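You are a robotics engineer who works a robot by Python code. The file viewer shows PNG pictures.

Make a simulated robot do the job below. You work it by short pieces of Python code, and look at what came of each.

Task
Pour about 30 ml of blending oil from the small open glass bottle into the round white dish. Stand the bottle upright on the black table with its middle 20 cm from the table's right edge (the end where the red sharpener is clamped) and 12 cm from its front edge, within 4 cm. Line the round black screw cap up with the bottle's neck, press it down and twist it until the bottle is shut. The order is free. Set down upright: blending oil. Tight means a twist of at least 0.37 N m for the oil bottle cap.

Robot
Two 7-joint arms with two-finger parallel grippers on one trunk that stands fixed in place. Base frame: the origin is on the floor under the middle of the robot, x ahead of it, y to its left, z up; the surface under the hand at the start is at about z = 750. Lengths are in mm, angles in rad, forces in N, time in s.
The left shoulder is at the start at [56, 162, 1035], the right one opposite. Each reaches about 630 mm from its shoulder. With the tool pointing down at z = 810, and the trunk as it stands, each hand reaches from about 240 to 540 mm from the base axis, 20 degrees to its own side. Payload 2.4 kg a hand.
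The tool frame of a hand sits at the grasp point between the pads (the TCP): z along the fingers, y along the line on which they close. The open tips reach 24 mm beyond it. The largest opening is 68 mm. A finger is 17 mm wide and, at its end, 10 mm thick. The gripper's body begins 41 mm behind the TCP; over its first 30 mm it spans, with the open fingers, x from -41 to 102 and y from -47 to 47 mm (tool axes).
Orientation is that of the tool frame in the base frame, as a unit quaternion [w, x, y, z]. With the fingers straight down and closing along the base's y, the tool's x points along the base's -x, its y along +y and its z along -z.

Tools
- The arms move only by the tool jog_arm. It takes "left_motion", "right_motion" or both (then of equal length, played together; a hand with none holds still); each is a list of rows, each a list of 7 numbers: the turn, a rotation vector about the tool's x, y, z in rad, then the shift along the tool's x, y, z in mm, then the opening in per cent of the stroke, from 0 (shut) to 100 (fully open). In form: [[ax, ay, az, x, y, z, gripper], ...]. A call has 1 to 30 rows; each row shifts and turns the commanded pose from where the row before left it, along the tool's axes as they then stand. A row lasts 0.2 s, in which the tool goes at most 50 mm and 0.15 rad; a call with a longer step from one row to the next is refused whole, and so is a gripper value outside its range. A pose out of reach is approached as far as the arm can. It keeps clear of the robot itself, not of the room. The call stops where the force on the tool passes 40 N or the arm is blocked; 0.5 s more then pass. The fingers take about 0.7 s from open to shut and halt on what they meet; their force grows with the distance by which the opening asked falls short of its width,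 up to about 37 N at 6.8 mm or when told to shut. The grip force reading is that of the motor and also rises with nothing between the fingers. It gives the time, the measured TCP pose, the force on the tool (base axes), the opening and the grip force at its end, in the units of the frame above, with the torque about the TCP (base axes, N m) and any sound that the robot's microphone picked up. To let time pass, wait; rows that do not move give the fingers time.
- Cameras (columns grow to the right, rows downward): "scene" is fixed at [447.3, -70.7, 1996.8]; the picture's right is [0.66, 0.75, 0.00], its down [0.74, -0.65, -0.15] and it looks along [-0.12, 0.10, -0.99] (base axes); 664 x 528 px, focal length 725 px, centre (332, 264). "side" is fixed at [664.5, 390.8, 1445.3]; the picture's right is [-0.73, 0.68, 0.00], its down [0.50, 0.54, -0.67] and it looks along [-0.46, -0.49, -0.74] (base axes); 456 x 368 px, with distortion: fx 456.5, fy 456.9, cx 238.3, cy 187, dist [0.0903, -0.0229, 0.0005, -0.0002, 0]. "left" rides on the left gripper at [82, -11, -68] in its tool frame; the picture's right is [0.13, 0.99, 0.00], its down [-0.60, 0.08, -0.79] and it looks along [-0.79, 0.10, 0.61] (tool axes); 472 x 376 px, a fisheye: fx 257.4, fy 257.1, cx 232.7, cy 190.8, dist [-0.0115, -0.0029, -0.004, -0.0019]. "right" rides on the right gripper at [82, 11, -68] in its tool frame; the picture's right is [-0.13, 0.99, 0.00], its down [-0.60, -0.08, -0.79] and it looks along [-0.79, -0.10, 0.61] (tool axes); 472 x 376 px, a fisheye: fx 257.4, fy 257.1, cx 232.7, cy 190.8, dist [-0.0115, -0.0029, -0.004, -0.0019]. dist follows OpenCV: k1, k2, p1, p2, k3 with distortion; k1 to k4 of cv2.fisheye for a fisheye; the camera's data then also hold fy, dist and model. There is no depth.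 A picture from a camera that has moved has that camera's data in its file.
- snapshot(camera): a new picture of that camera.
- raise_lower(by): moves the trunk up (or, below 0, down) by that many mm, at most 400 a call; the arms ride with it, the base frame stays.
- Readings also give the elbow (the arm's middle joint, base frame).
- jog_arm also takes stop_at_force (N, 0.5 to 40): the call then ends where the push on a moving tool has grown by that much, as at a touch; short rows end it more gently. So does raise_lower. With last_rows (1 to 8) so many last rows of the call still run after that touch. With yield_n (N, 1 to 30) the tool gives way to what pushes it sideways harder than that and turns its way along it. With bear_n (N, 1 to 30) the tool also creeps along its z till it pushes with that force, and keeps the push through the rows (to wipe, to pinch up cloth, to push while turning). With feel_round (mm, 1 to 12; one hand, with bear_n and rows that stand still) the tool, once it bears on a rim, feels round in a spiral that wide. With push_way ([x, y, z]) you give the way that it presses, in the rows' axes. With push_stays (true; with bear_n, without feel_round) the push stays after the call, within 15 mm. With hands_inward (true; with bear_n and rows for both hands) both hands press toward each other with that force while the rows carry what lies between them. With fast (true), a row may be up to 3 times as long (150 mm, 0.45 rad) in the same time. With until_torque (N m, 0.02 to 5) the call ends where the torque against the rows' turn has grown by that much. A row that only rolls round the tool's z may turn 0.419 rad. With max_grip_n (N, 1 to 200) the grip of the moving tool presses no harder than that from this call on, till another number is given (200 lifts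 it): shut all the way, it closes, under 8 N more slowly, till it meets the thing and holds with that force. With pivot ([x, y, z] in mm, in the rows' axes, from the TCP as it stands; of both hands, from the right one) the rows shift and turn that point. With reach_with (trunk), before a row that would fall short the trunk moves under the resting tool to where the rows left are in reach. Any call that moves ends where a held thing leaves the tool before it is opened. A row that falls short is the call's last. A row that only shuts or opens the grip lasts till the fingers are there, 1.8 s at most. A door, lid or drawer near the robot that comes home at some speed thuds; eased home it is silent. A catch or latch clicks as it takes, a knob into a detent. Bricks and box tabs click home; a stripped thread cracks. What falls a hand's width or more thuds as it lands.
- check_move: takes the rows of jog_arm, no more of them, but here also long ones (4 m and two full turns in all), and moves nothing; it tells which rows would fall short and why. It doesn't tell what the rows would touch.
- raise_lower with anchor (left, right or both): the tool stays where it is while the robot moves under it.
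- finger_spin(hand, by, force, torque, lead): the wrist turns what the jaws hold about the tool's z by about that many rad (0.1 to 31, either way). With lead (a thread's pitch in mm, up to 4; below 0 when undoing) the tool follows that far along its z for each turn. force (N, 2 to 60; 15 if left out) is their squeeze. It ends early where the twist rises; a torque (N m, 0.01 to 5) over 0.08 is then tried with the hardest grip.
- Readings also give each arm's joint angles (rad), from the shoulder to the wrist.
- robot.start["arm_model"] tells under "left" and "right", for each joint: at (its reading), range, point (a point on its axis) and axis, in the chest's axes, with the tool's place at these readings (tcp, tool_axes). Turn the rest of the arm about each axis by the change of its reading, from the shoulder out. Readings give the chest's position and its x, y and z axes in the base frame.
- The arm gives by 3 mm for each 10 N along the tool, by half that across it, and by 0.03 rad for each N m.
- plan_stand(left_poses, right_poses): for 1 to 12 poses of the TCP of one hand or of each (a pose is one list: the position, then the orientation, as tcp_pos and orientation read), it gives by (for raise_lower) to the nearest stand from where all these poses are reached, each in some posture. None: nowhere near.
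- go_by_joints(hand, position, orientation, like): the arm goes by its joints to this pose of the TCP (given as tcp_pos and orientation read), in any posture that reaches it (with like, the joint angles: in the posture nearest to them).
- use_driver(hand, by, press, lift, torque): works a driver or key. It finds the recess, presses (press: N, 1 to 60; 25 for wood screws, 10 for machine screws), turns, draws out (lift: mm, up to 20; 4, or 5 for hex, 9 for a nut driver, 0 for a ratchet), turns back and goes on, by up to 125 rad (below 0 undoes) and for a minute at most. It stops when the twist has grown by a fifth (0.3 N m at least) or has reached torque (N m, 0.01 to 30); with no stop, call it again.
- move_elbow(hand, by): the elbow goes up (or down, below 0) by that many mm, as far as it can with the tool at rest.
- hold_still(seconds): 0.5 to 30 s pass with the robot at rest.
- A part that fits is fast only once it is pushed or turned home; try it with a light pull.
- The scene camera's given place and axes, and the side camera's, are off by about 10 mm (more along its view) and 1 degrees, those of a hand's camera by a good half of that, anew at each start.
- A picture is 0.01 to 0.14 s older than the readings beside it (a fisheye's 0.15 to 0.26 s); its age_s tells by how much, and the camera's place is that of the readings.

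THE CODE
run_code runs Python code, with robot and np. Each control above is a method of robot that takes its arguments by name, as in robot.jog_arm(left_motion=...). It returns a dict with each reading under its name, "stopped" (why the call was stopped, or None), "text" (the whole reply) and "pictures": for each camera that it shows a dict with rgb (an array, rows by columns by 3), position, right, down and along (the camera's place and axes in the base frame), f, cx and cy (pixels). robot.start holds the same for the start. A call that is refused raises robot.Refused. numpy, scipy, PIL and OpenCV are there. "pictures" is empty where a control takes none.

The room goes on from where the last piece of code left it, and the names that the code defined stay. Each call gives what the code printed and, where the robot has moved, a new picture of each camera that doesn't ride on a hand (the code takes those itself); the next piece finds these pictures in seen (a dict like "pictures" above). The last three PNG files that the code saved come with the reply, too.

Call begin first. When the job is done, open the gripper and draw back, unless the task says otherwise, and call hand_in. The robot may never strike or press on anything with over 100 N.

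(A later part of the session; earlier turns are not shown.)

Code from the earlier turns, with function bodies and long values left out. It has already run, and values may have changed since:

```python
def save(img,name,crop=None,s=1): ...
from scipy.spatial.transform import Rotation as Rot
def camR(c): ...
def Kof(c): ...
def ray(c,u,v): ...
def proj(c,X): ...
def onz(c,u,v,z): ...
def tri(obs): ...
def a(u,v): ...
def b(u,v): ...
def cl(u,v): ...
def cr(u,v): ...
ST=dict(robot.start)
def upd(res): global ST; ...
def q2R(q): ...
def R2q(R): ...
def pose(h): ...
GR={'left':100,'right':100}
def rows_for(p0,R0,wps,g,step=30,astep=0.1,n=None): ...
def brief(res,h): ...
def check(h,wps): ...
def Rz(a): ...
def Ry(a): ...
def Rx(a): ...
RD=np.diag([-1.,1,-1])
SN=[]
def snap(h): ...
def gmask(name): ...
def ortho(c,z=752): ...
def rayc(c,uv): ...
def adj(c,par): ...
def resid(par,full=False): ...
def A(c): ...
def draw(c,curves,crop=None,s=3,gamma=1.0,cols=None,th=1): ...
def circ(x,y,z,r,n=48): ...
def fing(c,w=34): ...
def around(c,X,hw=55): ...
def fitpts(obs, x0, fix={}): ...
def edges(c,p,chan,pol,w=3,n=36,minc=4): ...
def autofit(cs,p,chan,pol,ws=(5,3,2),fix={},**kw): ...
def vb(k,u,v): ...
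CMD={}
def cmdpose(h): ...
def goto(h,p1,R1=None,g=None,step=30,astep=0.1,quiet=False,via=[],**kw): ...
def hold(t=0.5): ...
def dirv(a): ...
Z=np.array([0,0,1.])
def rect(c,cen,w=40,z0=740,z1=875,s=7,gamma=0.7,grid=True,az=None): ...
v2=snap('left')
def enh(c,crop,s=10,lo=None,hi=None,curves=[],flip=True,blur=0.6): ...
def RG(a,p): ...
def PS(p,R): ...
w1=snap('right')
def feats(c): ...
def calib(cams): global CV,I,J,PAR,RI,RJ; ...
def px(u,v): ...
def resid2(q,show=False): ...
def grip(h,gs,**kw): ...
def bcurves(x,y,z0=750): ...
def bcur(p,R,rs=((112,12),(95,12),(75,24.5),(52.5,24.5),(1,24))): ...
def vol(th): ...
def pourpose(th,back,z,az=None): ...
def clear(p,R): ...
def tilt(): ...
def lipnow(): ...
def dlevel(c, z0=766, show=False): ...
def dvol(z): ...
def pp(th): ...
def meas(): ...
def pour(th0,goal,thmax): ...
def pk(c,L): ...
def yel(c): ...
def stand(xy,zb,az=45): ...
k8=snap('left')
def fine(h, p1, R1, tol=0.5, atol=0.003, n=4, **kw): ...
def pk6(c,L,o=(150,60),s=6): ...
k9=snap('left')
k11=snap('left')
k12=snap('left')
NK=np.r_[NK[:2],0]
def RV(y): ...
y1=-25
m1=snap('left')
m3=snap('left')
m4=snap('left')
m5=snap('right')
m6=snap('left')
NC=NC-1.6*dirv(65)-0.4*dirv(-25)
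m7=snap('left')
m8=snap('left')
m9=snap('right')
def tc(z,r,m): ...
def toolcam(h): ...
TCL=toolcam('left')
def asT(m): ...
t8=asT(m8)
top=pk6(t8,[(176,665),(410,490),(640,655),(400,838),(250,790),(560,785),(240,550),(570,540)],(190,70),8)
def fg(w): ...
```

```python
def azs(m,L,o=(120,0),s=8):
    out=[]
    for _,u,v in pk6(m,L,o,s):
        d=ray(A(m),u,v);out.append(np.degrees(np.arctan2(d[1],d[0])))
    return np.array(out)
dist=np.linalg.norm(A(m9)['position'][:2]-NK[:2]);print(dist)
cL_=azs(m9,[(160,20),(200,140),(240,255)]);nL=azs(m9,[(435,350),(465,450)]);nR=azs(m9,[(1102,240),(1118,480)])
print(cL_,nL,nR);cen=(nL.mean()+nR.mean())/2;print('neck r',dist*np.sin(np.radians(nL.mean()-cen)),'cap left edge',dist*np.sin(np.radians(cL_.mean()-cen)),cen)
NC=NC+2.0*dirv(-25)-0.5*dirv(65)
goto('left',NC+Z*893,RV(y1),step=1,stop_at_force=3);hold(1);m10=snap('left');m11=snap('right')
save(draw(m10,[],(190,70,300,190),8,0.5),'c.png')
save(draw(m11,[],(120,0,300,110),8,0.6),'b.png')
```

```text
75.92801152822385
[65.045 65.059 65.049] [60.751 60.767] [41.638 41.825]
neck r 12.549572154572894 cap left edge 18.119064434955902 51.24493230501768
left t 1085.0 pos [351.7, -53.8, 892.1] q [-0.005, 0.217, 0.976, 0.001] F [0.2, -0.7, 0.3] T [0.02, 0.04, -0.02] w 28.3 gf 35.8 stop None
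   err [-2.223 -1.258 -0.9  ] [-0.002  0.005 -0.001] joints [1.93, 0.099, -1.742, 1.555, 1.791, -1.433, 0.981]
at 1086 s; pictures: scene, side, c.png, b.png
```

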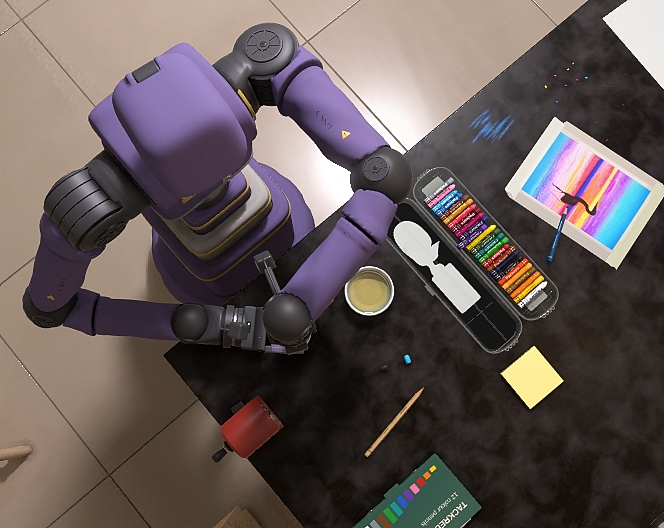

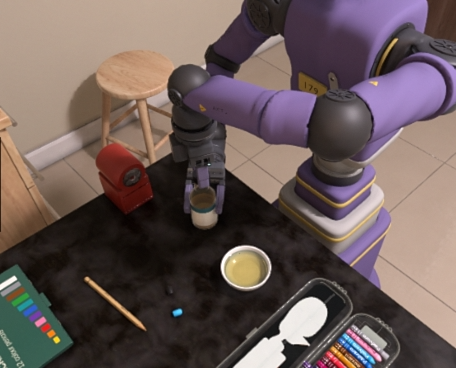

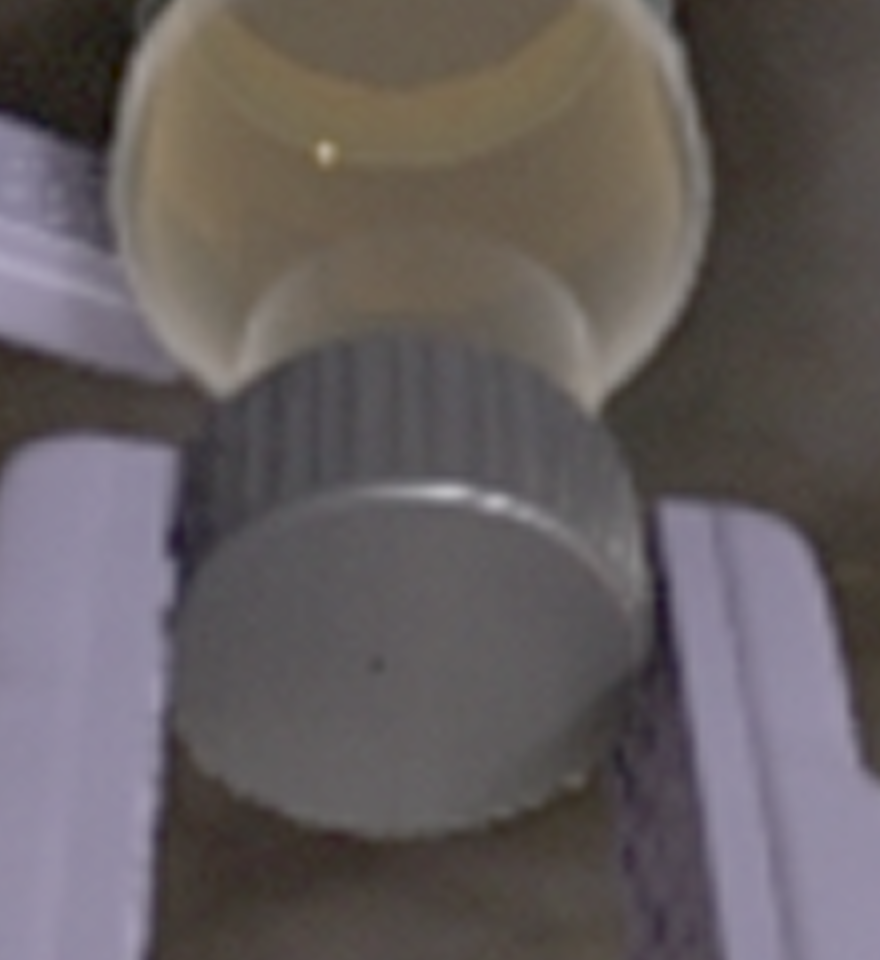

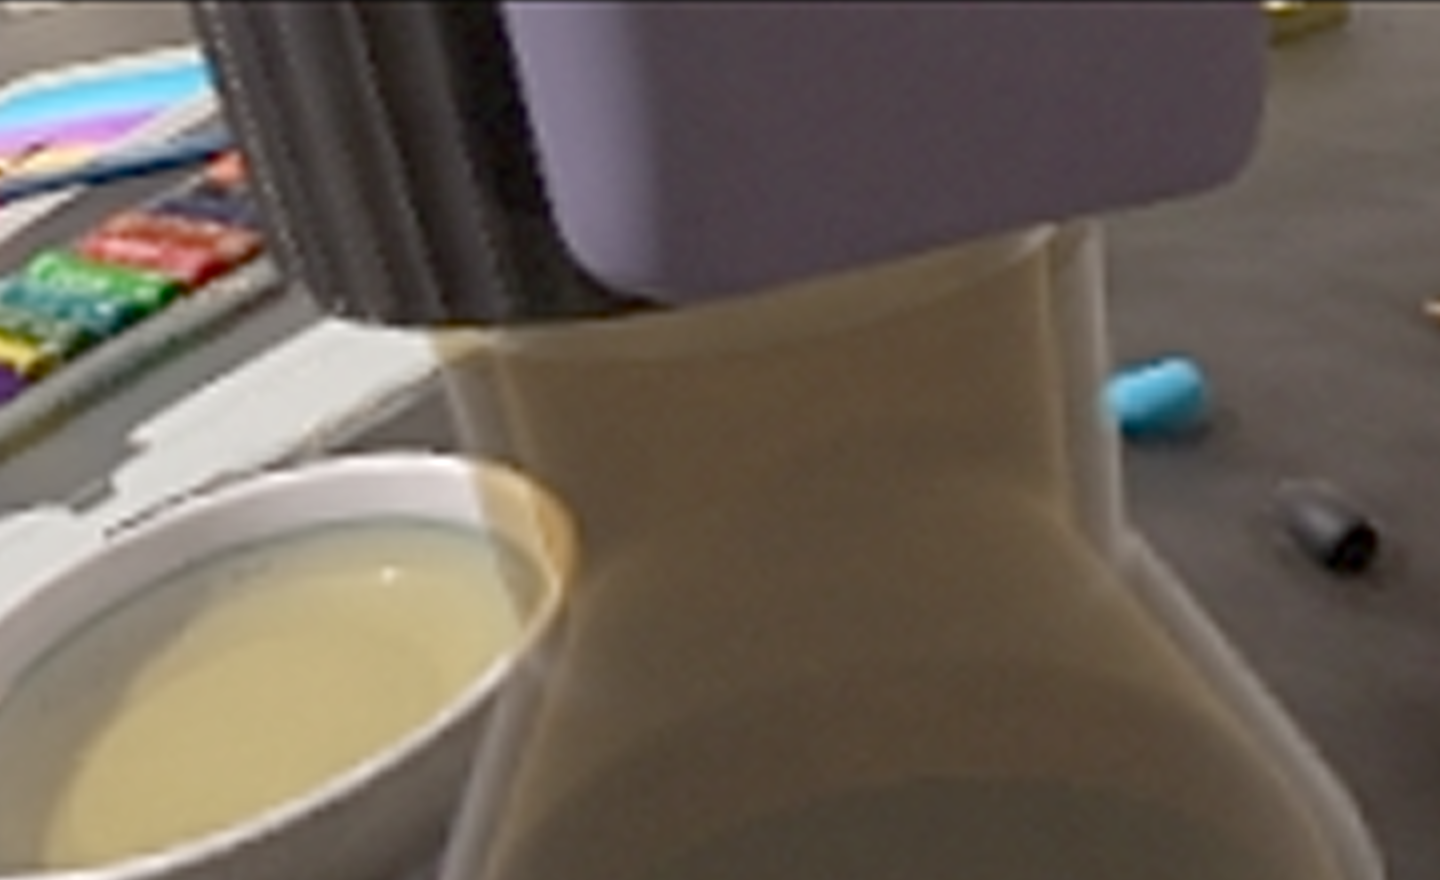

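```python
NC=NC+0.4*dirv(-25)+0.3*dirv(65)
for z in np.arange(891,872,-2.0):
    r0_=goto('left',NC+Z*z,RV(y1),step=1,stop_at_force=5,quiet=True);r_=hold(1)
    print(z,r_['left_tcp_pos'],r_['left_mean force'],r_['left_ft_torque'],'R',r_['right_mean force'],r0_['stopped'])
    if r_['left_mean force'][2]>2.5 or r0_['stopped']: break
m12=snap('left');m13=snap('right')
save(np.hstack([draw(m13,[],(120,0,300,120),6,0.6),draw(m12,[],(190,70,300,190),6,0.5)]),'b.png')
```

```text
891.0 [354.2, -53.7, 890.8] [-0.27, -0.05, 0.02] [0.03, 0.02, 0.01] R [0.31, -0.15, 4.57] None
889.0 [354.0, -52.8, 888.5] [-0.15, -0.18, 0.03] [0.04, 0.01, 0.03] R [0.19, -0.12, 4.61] None
clock: 1090.9
left_tcp_pos: [354.4, -52.8, 888.1]
left_orientation: [-0.004, 0.217, 0.976, 0.001]
left_force: [1.2, -1.2, 1.7]
left_ft_torque: [0.03, -0.02, 0.0]
left_grip_width: 28.3
left_grasp_force: 35.9
left_joint angles: [1.92, 0.099, -1.747, 1.552, 1.78, -1.426, 0.979]
left_elbow: [292.4, 161.5, 1082.4]
right_tcp_pos: [348.9, -56.8, 799.9]
right_orientation: [-0.255, 0.683, 0.281, 0.624]
right_force: [0.1, -0.6, 0.4]
right_ft_torque: [-0.09, -0.01, -0.01]
right_grip_width: 46.3
right_grasp_force: 37.2
right_joint angles: [0.068, 0.766, -0.627, 2.068, -2.7, 0.021, 0.094]
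right_elbow: [60.4, -316.0, 855.8]
left joints allow a turn about the tool's z of: [3.84, -2.094]
trunk travel left (down, up): [-254.0, 596.0]
chest position: [40.1, -1.6, 1041.7]
chest axes: [[0.9889, 0.0002, -0.1484], [0.0, 1.0, 0.0012], [0.1484, -0.0012, 0.9889]]
stopped in row 2 (left hand): the force on the tool changed by as much as was asked; the commanded pose now lies on the row's line, as far along as the tool got
CMD reset
887.0 [354.4, -52.8, 888.1] [0.28, -0.61, 1.46] [0.03, -0.03, -0.03] R [-0.66, 0.81, -0.08] stopped in row 2 (left hand): the force on the tool changed by as much as was asked; the commanded pose now lies on the row's line, as far along as the tool got
at 1092 s; pictures: scene, side, b.png
```

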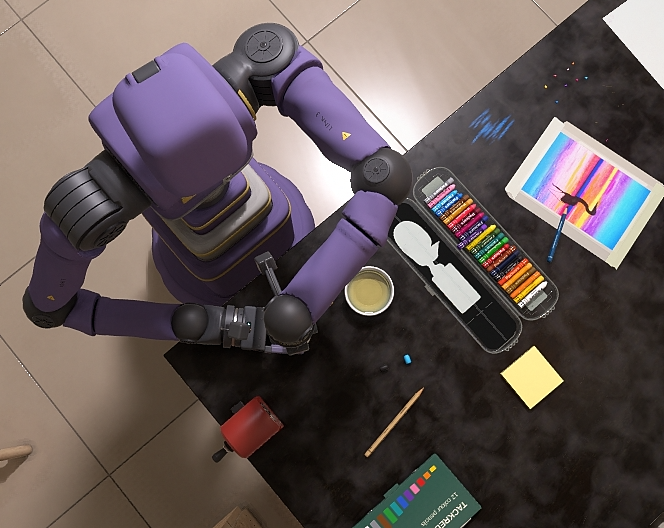

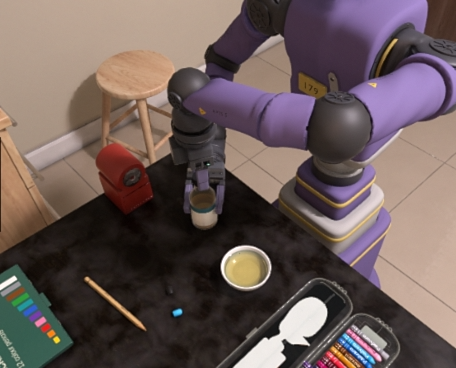

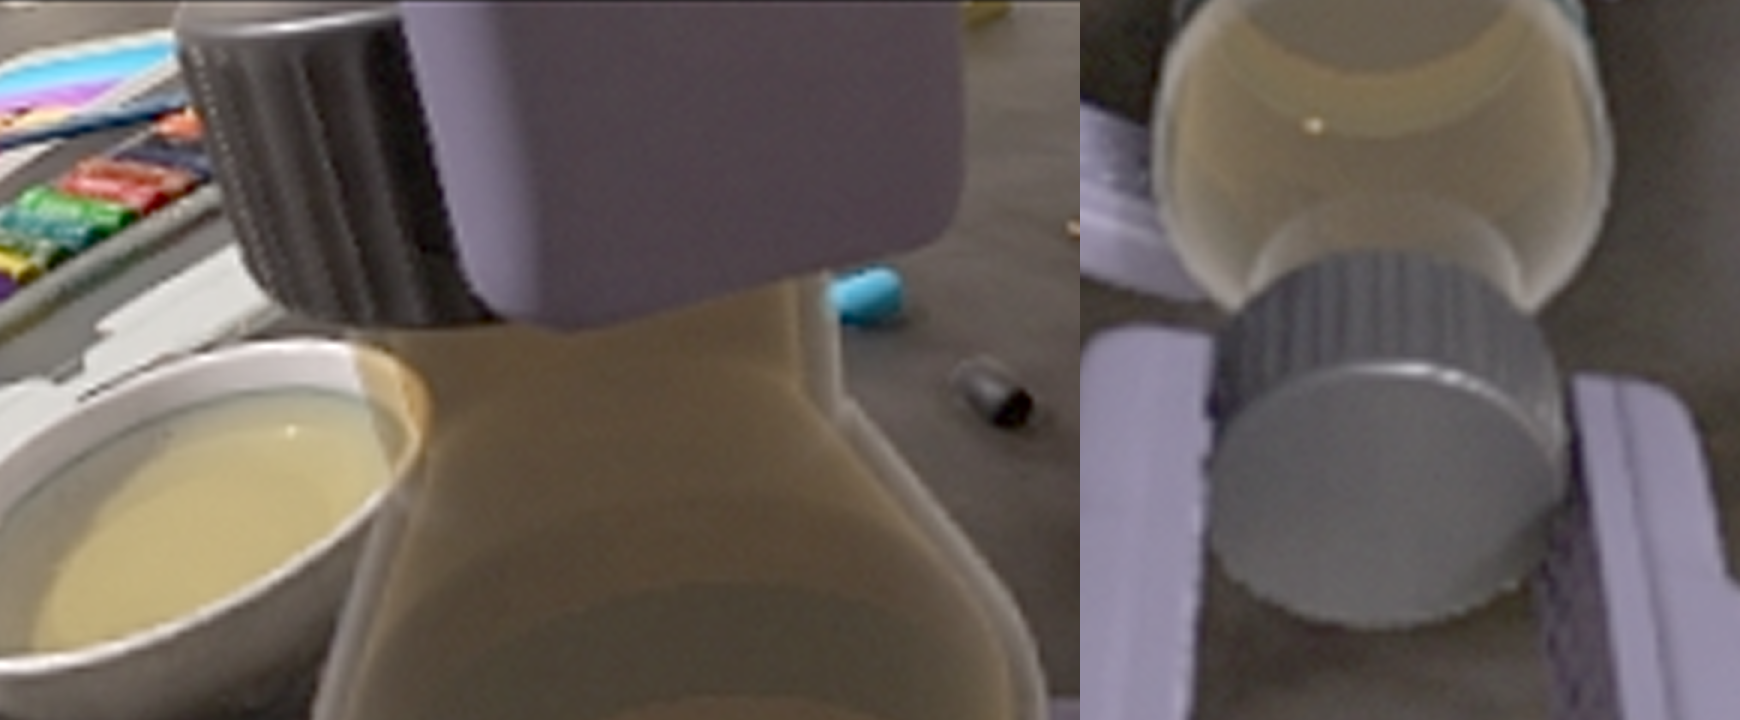

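```python
res=upd(robot.jog_arm(left_motion=[[0,0,0,0,0,0,0]]*5,bear_n=8,feel_round=3));print(res['text'])
r_=hold(1);print(r_['left_tcp_pos'],r_['left_mean force'],r_['right_mean force'])
m14=snap('left');m15=snap('right')
save(np.hstack([draw(m15,[],(120,0,300,120),6,0.6),draw(m14,[],(190,70,300,190),6,0.5)]),'b.png')
```

```text
clock: 1097.3
left_tcp_pos: [356.0, -52.0, 879.1]
left_orientation: [-0.003, 0.217, 0.976, 0.005]
left_force: [0.5, -1.0, -0.9]
left_mean force: [-0.27, 0.66, 6.17]
left_ft_torque: [-0.03, -0.03, -0.03]
left_grip_width: 28.3
left_grasp_force: 35.5
left_joint angles: [1.897, 0.098, -1.754, 1.548, 1.754, -1.419, 0.981]
left_elbow: [293.9, 159.6, 1075.0]
right_tcp_pos: [348.2, -58.0, 800.4]
right_orientation: [-0.256, 0.683, 0.28, 0.624]
right_force: [-0.5, -0.5, 0.2]
right_mean force: [0.47, -0.29, 0.04]
right_ft_torque: [-0.01, 0.01, -0.01]
right_grip_width: 46.3
right_grasp_force: 36.7
right_joint angles: [0.068, 0.766, -0.627, 2.07, -2.698, 0.021, 0.094]
right_elbow: [61.6, -316.2, 853.1]
left joints allow a turn about the tool's z of: [3.84, -2.094]
the left tool went since the first touch: [1.8, 0.1, -8.7]
trunk travel left (down, up): [-254.0, 596.0]
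chest position: [40.3, -1.8, 1040.7]
chest axes: [[0.9888, 0.0002, -0.149], [0.0, 1.0, 0.0014], [0.149, -0.0014, 0.9888]]
stopped in row 5 (left hand): it sank and bears again, or is held from two sides; the commanded pose is now the measured one
[355.8, -51.9, 879.2] [0.52, -0.52, -0.84] [-0.49, 0.85, -0.08]
at 1098 s; pictures: scene, side, b.png
```

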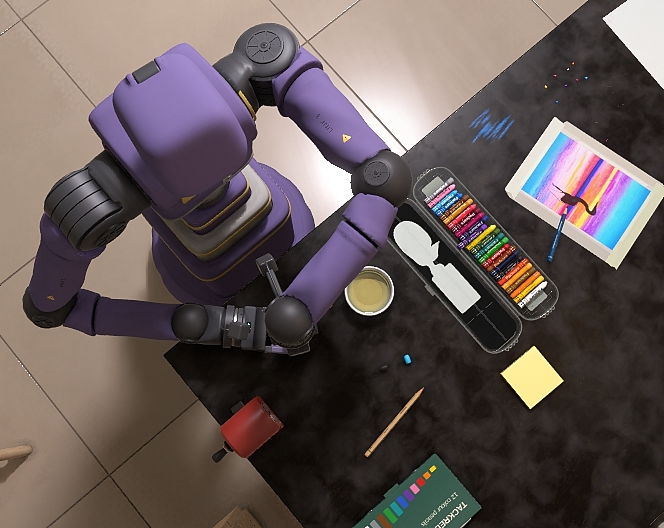

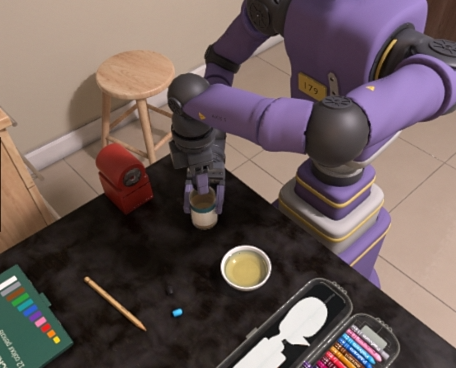

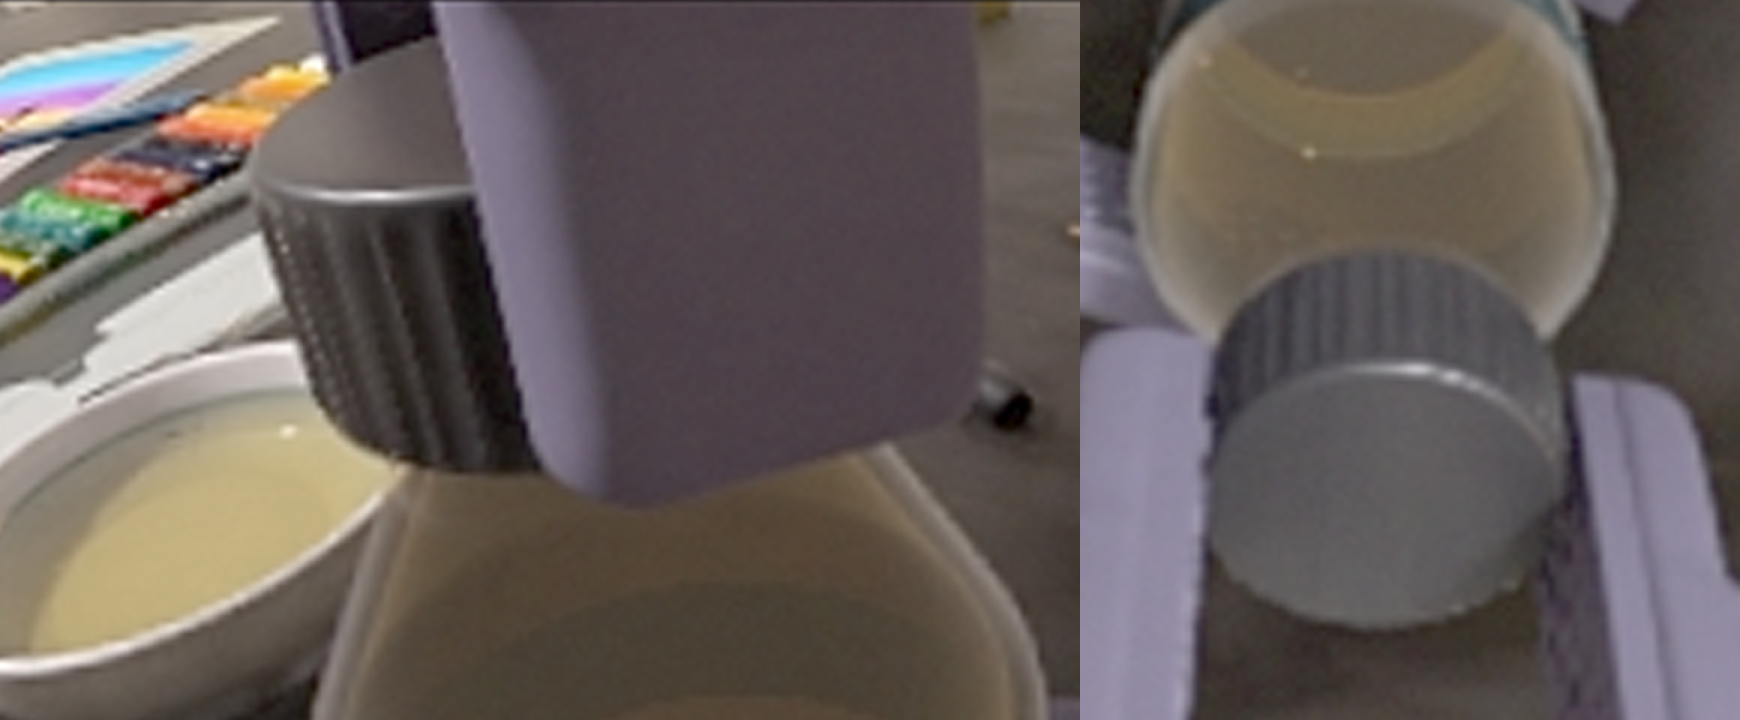

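```python
def twist(n,da,tq,bear=6):
    kw=dict(bear_n=bear) if bear else {}
    res=upd(robot.jog_arm(left_motion=[[0,0,da,0,0,0,0]]*n,until_torque=tq,**kw));CMD.pop('left',None)
    print(res['left_tcp_pos'],'j7',res['left_joint angles'][6],'F',res['left_force'],'T',res['left_ft_torque'],'RT',res['right_ft_torque'],'RF',res['right_force'],res['left_grip_width'],res['stopped'])
    for l_ in res['text'].split('\n'):
        if 'sound' in l_ or 'heard' in l_: print(l_)
    return res
for i in range(3):
    res=twist(14,0.08,0.15)
    if res['stopped']: break
print(res['text'])
m16=snap('left');m17=snap('right')
save(np.hstack([draw(m17,[],(120,0,340,230),4,0.6),draw(m16,[],(170,50,320,204),6,0.5)[:920]]),'b.png')
```

```text
[355.9, -52.1, 877.3] j7 -0.12 F [-1.2, -0.2, 7.1] T [0.02, -0.09, 0.05] RT [-0.08, 0.09, -0.07] RF [-0.3, 0.1, -0.9] 28.3 None
[355.9, -52.0, 876.8] j7 -1.241 F [-4.4, 0.6, 5.0] T [-0.08, -0.04, 0.0] RT [0.04, 0.33, -0.08] RF [3.2, -0.2, 0.3] 28.3 None
[354.1, -51.9, 877.3] j7 -2.356 F [-3.5, 1.8, 6.3] T [0.01, 0.06, 0.03] RT [0.12, 0.19, -0.06] RF [4.4, -1.7, -0.3] 28.3 None
clock: 1107.8
left_tcp_pos: [354.1, -51.9, 877.3]
left_orientation: [-0.002, 0.947, -0.32, -0.004]
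left_force: [-3.5, 1.8, 6.3]
left_ft_torque: [0.01, 0.06, 0.03]
left_grip_width: 28.3
left_grasp_force: 36.3
left_joint angles: [1.737, 0.115, -1.571, 1.552, 1.592, -1.578, -2.356]
left_elbow: [294.7, 162.1, 1043.3]
right_tcp_pos: [349.2, -57.4, 801.8]
right_orientation: [-0.258, 0.685, 0.277, 0.623]
right_force: [4.4, -1.7, -0.3]
right_ft_torque: [0.12, 0.19, -0.06]
right_grip_width: 46.3
right_grasp_force: 36.7
right_joint angles: [0.072, 0.766, -0.628, 2.065, -2.693, 0.019, 0.099]
right_elbow: [60.7, -316.5, 855.7]
left joints allow a turn about the tool's z of: [0.524, -5.411]
trunk travel left (down, up): [-254.0, 596.0]
chest position: [39.6, -1.0, 1041.7]
chest axes: [[0.989, 0.0002, -0.1479], [0.0, 1.0, 0.001], [0.1479, -0.001, 0.989]]
at 1108 s; pictures: scene, side, b.png
```

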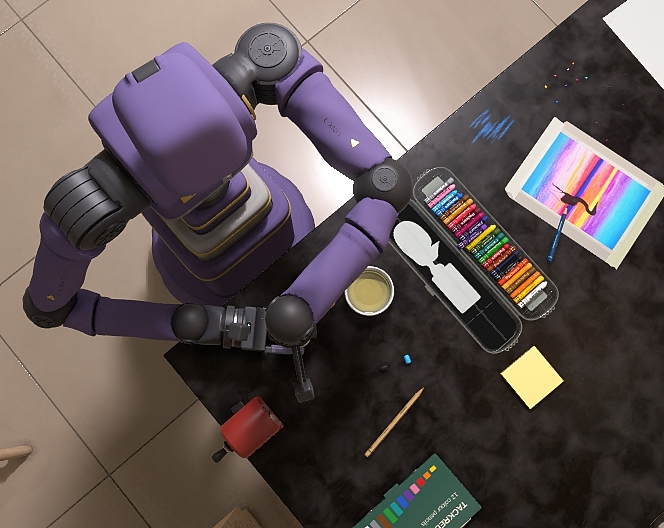

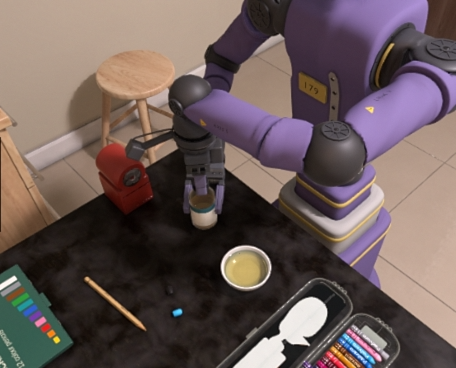

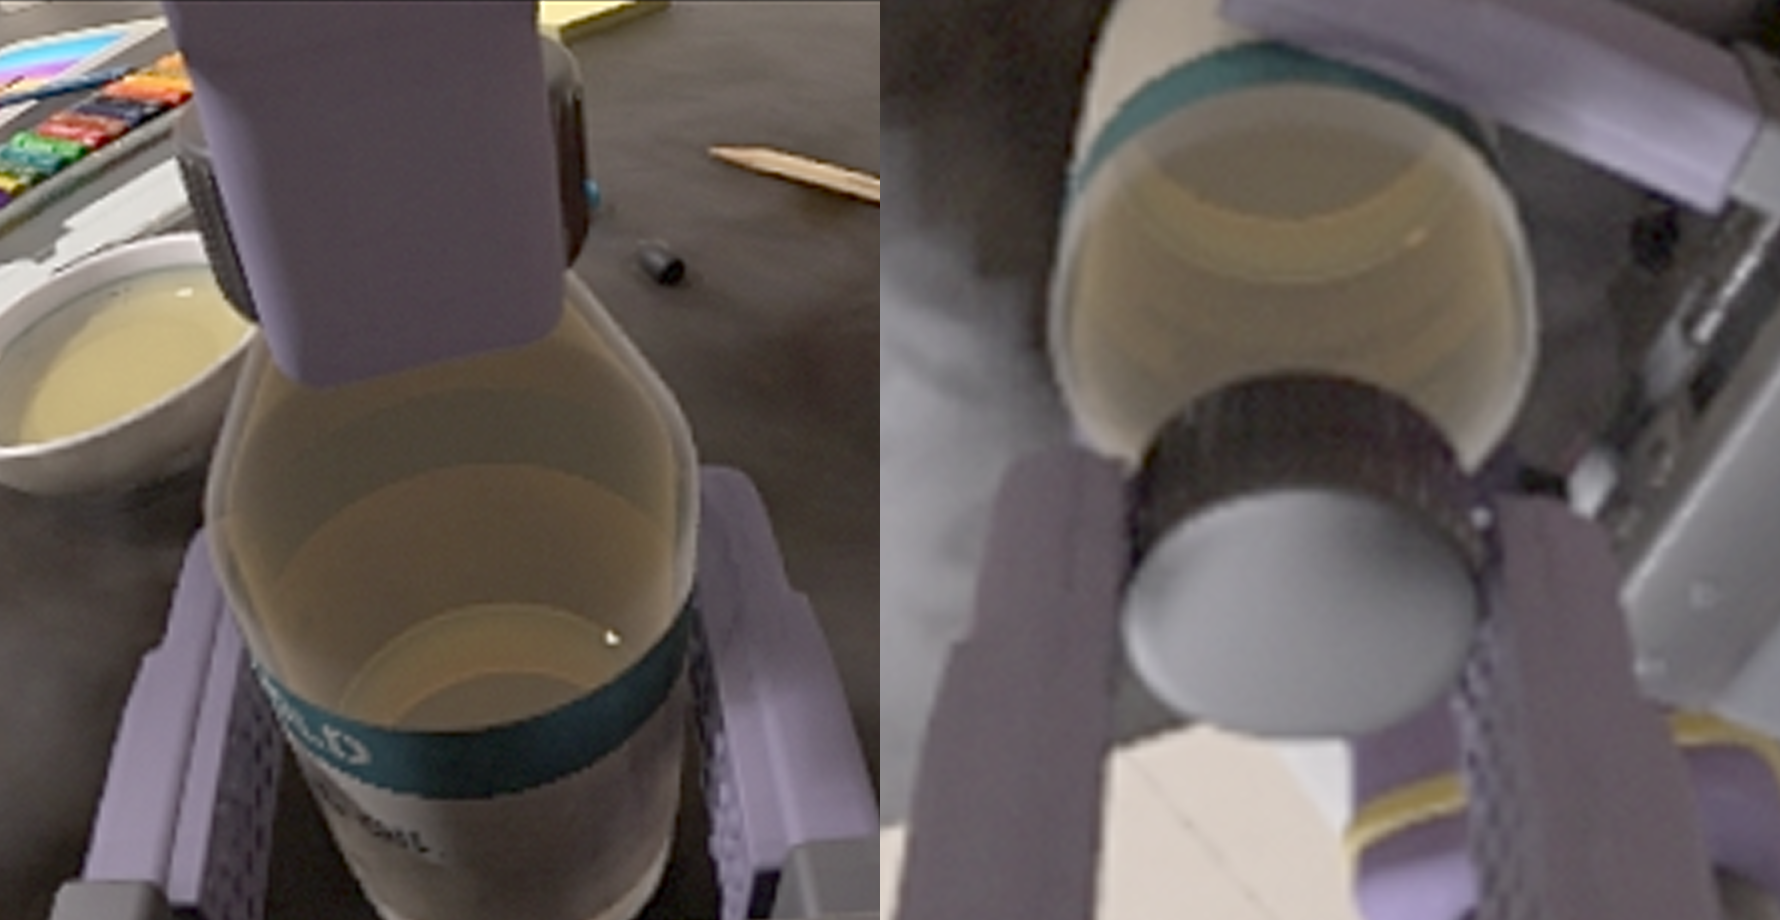

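```python
def shift(h,d,g=None):
    p,R=pose(h);g=GR[h] if g is None else g;GR[h]=g
    res=upd(robot.jog_arm(**{h+'_motion':[[0,0,0]+[float(x) for x in R.T@np.array(d,float)]+[g]]}));CMD.pop(h,None);return res
def regrip(back):
    f=np.array(hold(1)['left_mean force']);print('before',f)
    shift('left',f*np.array([0.15,0.15,0.3]));print('eased',hold(1)['left_mean force'])
    grip('left',[40,50,60,60])
    n=int(np.ceil(back/0.25));res=upd(robot.jog_arm(left_motion=[[0,0,-back/n,0,0,0,60]]*n));brief(res,'left')
    grip('left',[54,48,44,40,36,30,0]);print('regripped',hold(1)['left_mean force'],ST['right_mean force'])
regrip(3.3)
for i in range(4):
    res=twist(13,0.06,0.15)
    if res['stopped']: break
m16=snap('left');m17=snap('right')
save(np.hstack([draw(m17,[],(120,0,340,230),4,0.6),draw(m16,[],(170,50,320,204),6,0.5)[:920]]),'b.png')
```

```text
before [-4.47  2.63  7.14]
eased [-2.09, 2.29, -0.56]
left t 1111.8 pos [354.9, -53.0, 877.4] q [-0.002, 0.947, -0.321, -0.006] F [-0.8, 0.0, -0.4] T [0.0, 0.0, 0.0] w 40.5 gf 0.0 stop None
left t 1115.1 pos [354.5, -52.6, 877.3] q [-0.004, 0.244, 0.97, 0.003] F [-0.3, 0.2, -0.9] T [0.02, 0.01, 0.02] w 40.5 gf 0.0 stop None
left t 1117.2 pos [354.5, -51.8, 877.0] q [-0.003, 0.246, 0.969, 0.003] F [2.3, 0.6, -0.1] T [-0.01, -0.06, 0.03] w 28.2 gf 36.2 stop None
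regripped [2.1, 0.61, -0.14] [-2.09, -0.12, 0.08]
[354.3, -51.8, 876.9] j7 0.171 F [0.8, -0.5, 3.6] T [0.01, 0.0, 0.05] RT [-0.13, -0.01, -0.01] RF [-1.8, -0.4, 0.0] 28.2 None
[354.2, -52.0, 876.9] j7 -0.038 F [1.2, -0.6, 0.0] T [-0.03, -0.03, -0.09] RT [-0.05, -0.09, 0.15] RF [-2.1, 1.1, 0.1] 28.2 stopped in row 5 (left hand): the torque grew by the amount asked; the commanded pose is now the measured one
at 1123 s; pictures: scene, side, b.png
```

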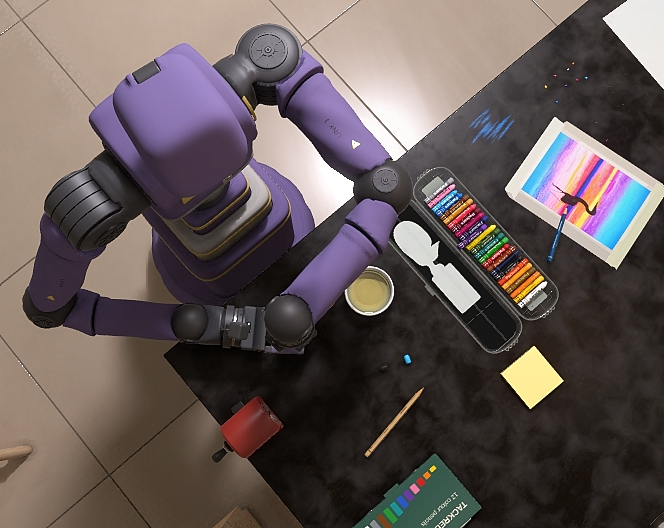

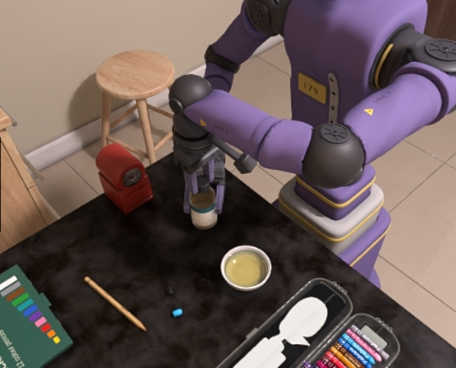

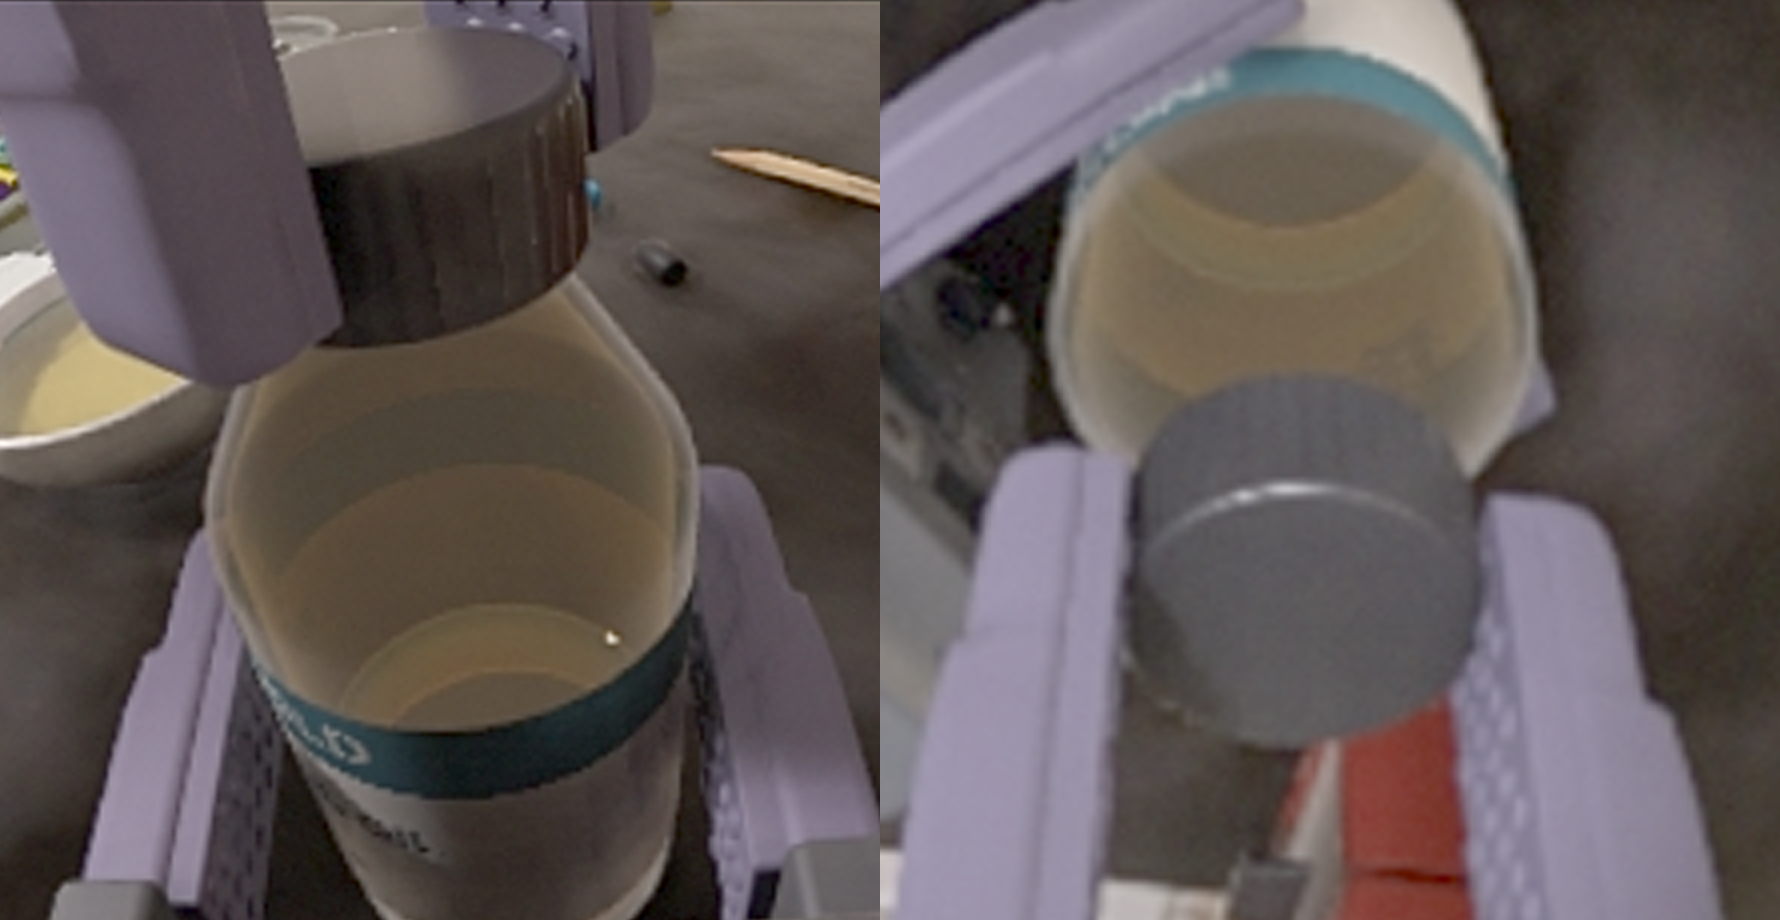

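```python
def tq(n=4):
    L=[];Rr=[];F=[]
    for i in range(n):
        r_=hold(0.5);L.append(r_['left_ft_torque'][2]);Rr.append(r_['right_ft_torque'][2]);F.append(r_['left_mean force'])
    return np.mean(L),np.mean(Rr),np.mean(F,0)
print(tq());shift('left',[0,0,-1.2]);tot=0;t=tq()[0]
for i in range(40):
    da=0.02 if t<0.3 else 0.012
    res=upd(robot.jog_arm(left_motion=[[0,0,da,0,0,0,0]]));tot+=da
    t,tr,F=tq(3);print(round(tot,3),'j7',res['left_joint angles'][6],'Tz',round(t,3),round(tr,3),F,res['left_tcp_pos'][2],res['stopped'],[l_ for l_ in res['text'].split('\n') if 'sound' in l_])
    if max(t,res['left_ft_torque'][2]-0.04)>0.47 or res['stopped']: break
m18=snap('left');m19=snap('right')
save(np.hstack([draw(m17,[],(120,0,340,230),4,0.6),draw(m19,[],(120,0,340,230),4,0.6)]),'b.png')
```

```text
(np.float64(-0.14250000000000002), np.float64(0.1525), array([ 1.6  , -0.835, -0.098]))
0.02 j7 -0.051 Tz -0.017 0.017 [ 0.847 -0.677  4.867] 876.8 None []
0.04 j7 -0.072 Tz 0.263 -0.26 [-0.36  -0.147  2.563] 876.8 None []
0.06 j7 -0.084 Tz 0.267 -0.27 [ 1.317 -0.667  5.007] 876.8 None []
0.08 j7 -0.101 Tz 0.28 -0.273 [ 1.553 -1.56   2.273] 876.8 None []
0.1 j7 -0.124 Tz 0.33 -0.307 [ 1.377 -1.9    2.303] 876.8 None []
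0.112 j7 -0.136 Tz 0.34 -0.333 [ 1.367 -1.973  2.313] 876.8 None []
0.124 j7 -0.147 Tz 0.363 -0.34 [ 1.757 -1.93   2.293] 876.8 None []
0.136 j7 -0.159 Tz 0.393 -0.353 [ 1.56  -2.08   2.247] 876.7 None []
0.148 j7 -0.173 Tz 0.403 -0.387 [ 1.657 -2.     2.237] 876.7 None []
0.16 j7 -0.182 Tz 0.433 -0.38 [ 1.347 -1.847  2.343] 876.7 None []
0.172 j7 -0.195 Tz 0.407 -0.42 [ 1.517 -1.993  2.007] 876.7 None []
0.184 j7 -0.208 Tz 0.453 -0.437 [ 1.383 -1.917  2.113] 876.7 None []
0.196 j7 -0.215 Tz 0.457 -0.443 [ 1.267 -1.823  2.48 ] 876.7 None []
0.208 j7 -0.229 Tz 0.46 -0.45 [ 1.337 -2.093  2.173] 876.7 None []
0.22 j7 -0.239 Tz 0.493 -0.467 [ 1.317 -2.277  2.38 ] 876.7 None []
at 1156 s; pictures: scene, side, b.png
```

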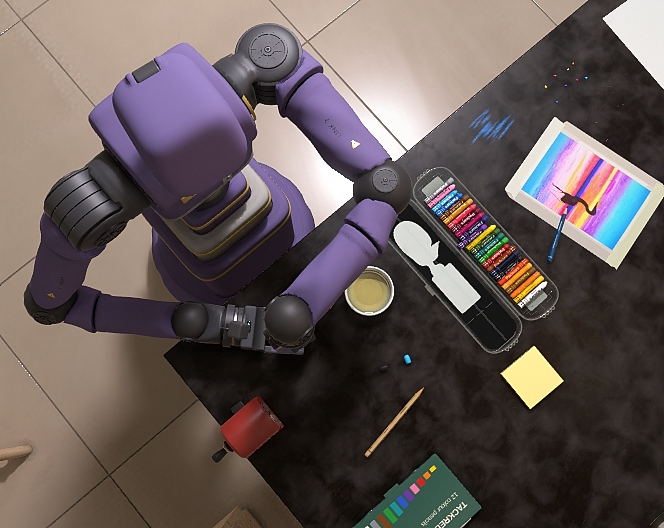

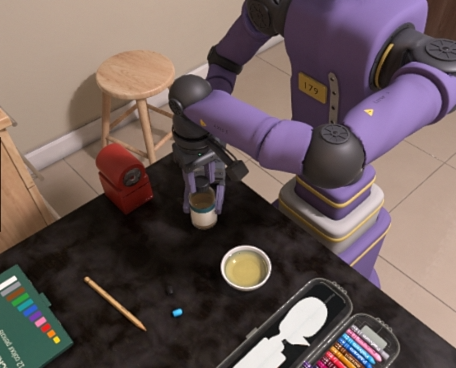

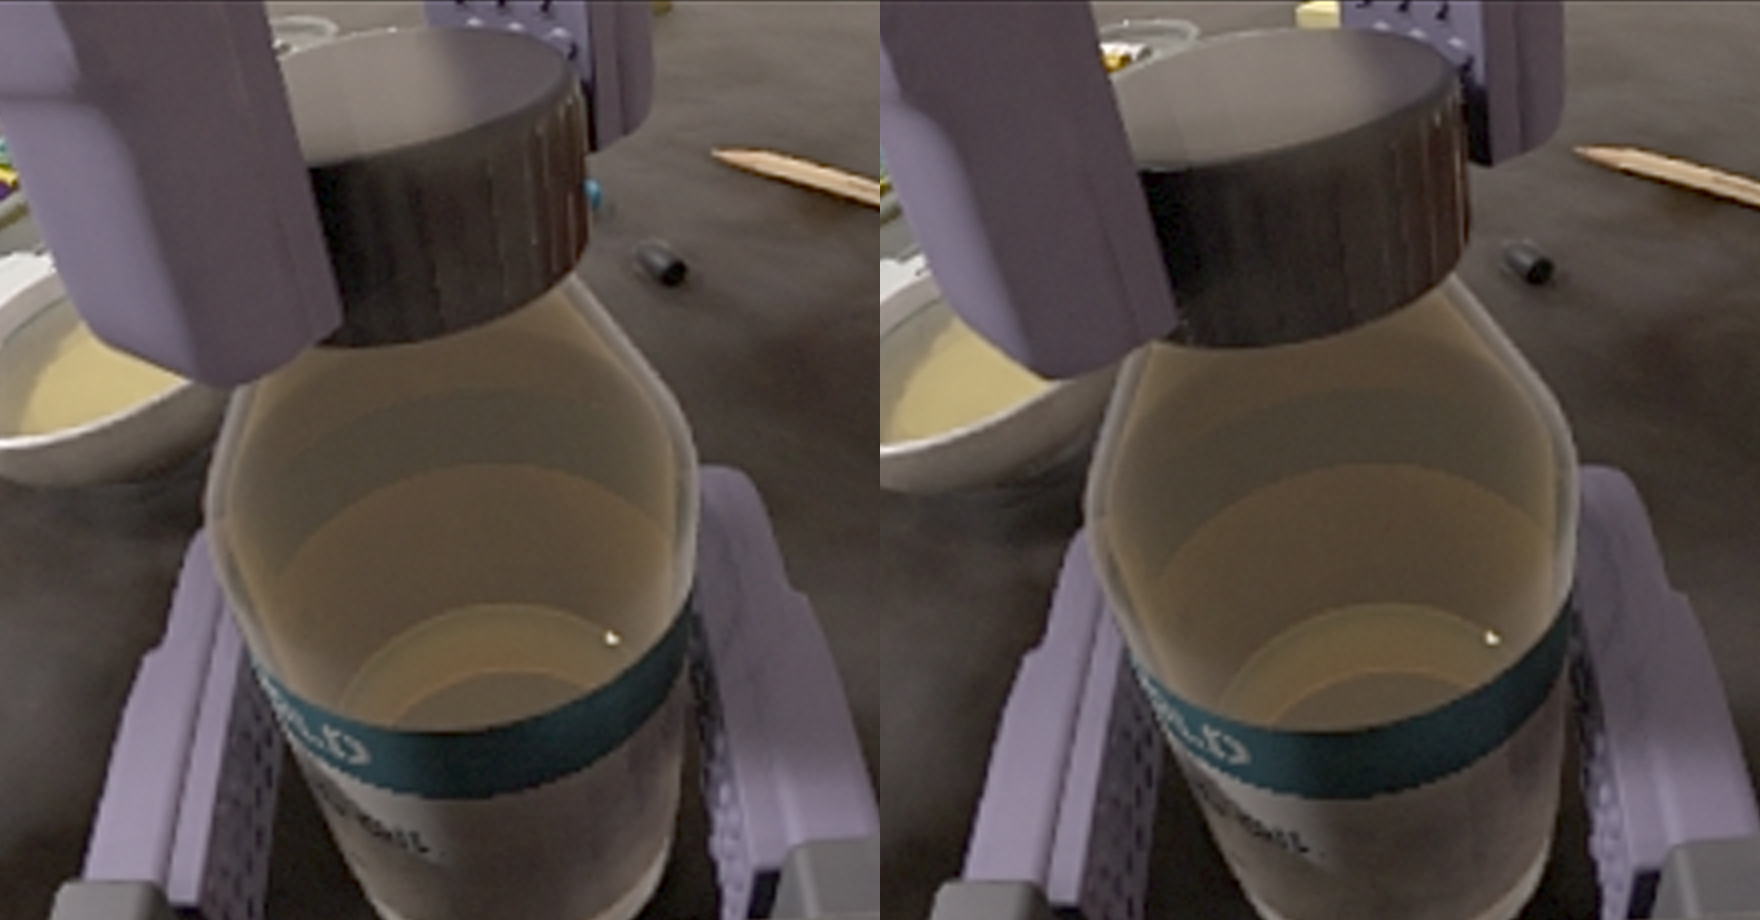

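```python
grip('left',[36,42,50,60,75,75]);print(tq(2))
p,R=pose('left');CMD.pop('left',None)
goto('left',p+Z*45,R,step=8,stop_at_force=5);hold()
m20=snap('right');print(ST['right_mean force'])
Rl=Rz(-75)@Ry(-28)@RD;pl=NK-85*dirv(-75)+Z*868
ck=check('left',[(p+Z*70+dirv(105)*60,R),(pl+Z*40,Rl),(pl,Rl)])
grip('right',[62,68,74,80,90,100,100]);hold(1);print(ST['right_mean force'])
m21=snap('right')
save(np.hstack([draw(m20,[],(120,0,340,230),4,0.6),draw(m21,[],(120,0,340,230),4,0.6)]),'b.png')
```

```text
left t 1158.4 pos [354.8, -52.2, 874.9] q [-0.003, 0.753, 0.658, 0.002] F [0.2, 0.0, 0.5] T [0.01, 0.01, -0.01] w 51.1 gf 0.0 stop None
(np.float64(-0.035), np.float64(-0.005), array([ 0.105,  0.15 , -0.2  ]))
left t 1161.6 pos [354.1, -52.3, 920.1] q [-0.003, 0.752, 0.659, 0.002] F [0.3, 0.5, 0.8] T [0.02, -0.02, -0.01] w 51.1 gf 0.0 stop None
   err [-0.7 -0.1  0.3] [ 0.    -0.     0.003] joints [1.801, 0.108, -1.47, 1.541, 1.648, -1.686, -0.262]
[-0.09, -0.35, 0.01]
every row is in reach
right t 1165.1 pos [347.8, -57.4, 801.7] q [-0.255, 0.683, 0.28, 0.625] F [0.5, 0.8, -0.1] T [0.0, -0.01, 0.01] w 68.0 gf 0.0 stop None
[-0.16, 0.27, 0.01]
at 1166 s; pictures: scene, side, b.png
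```

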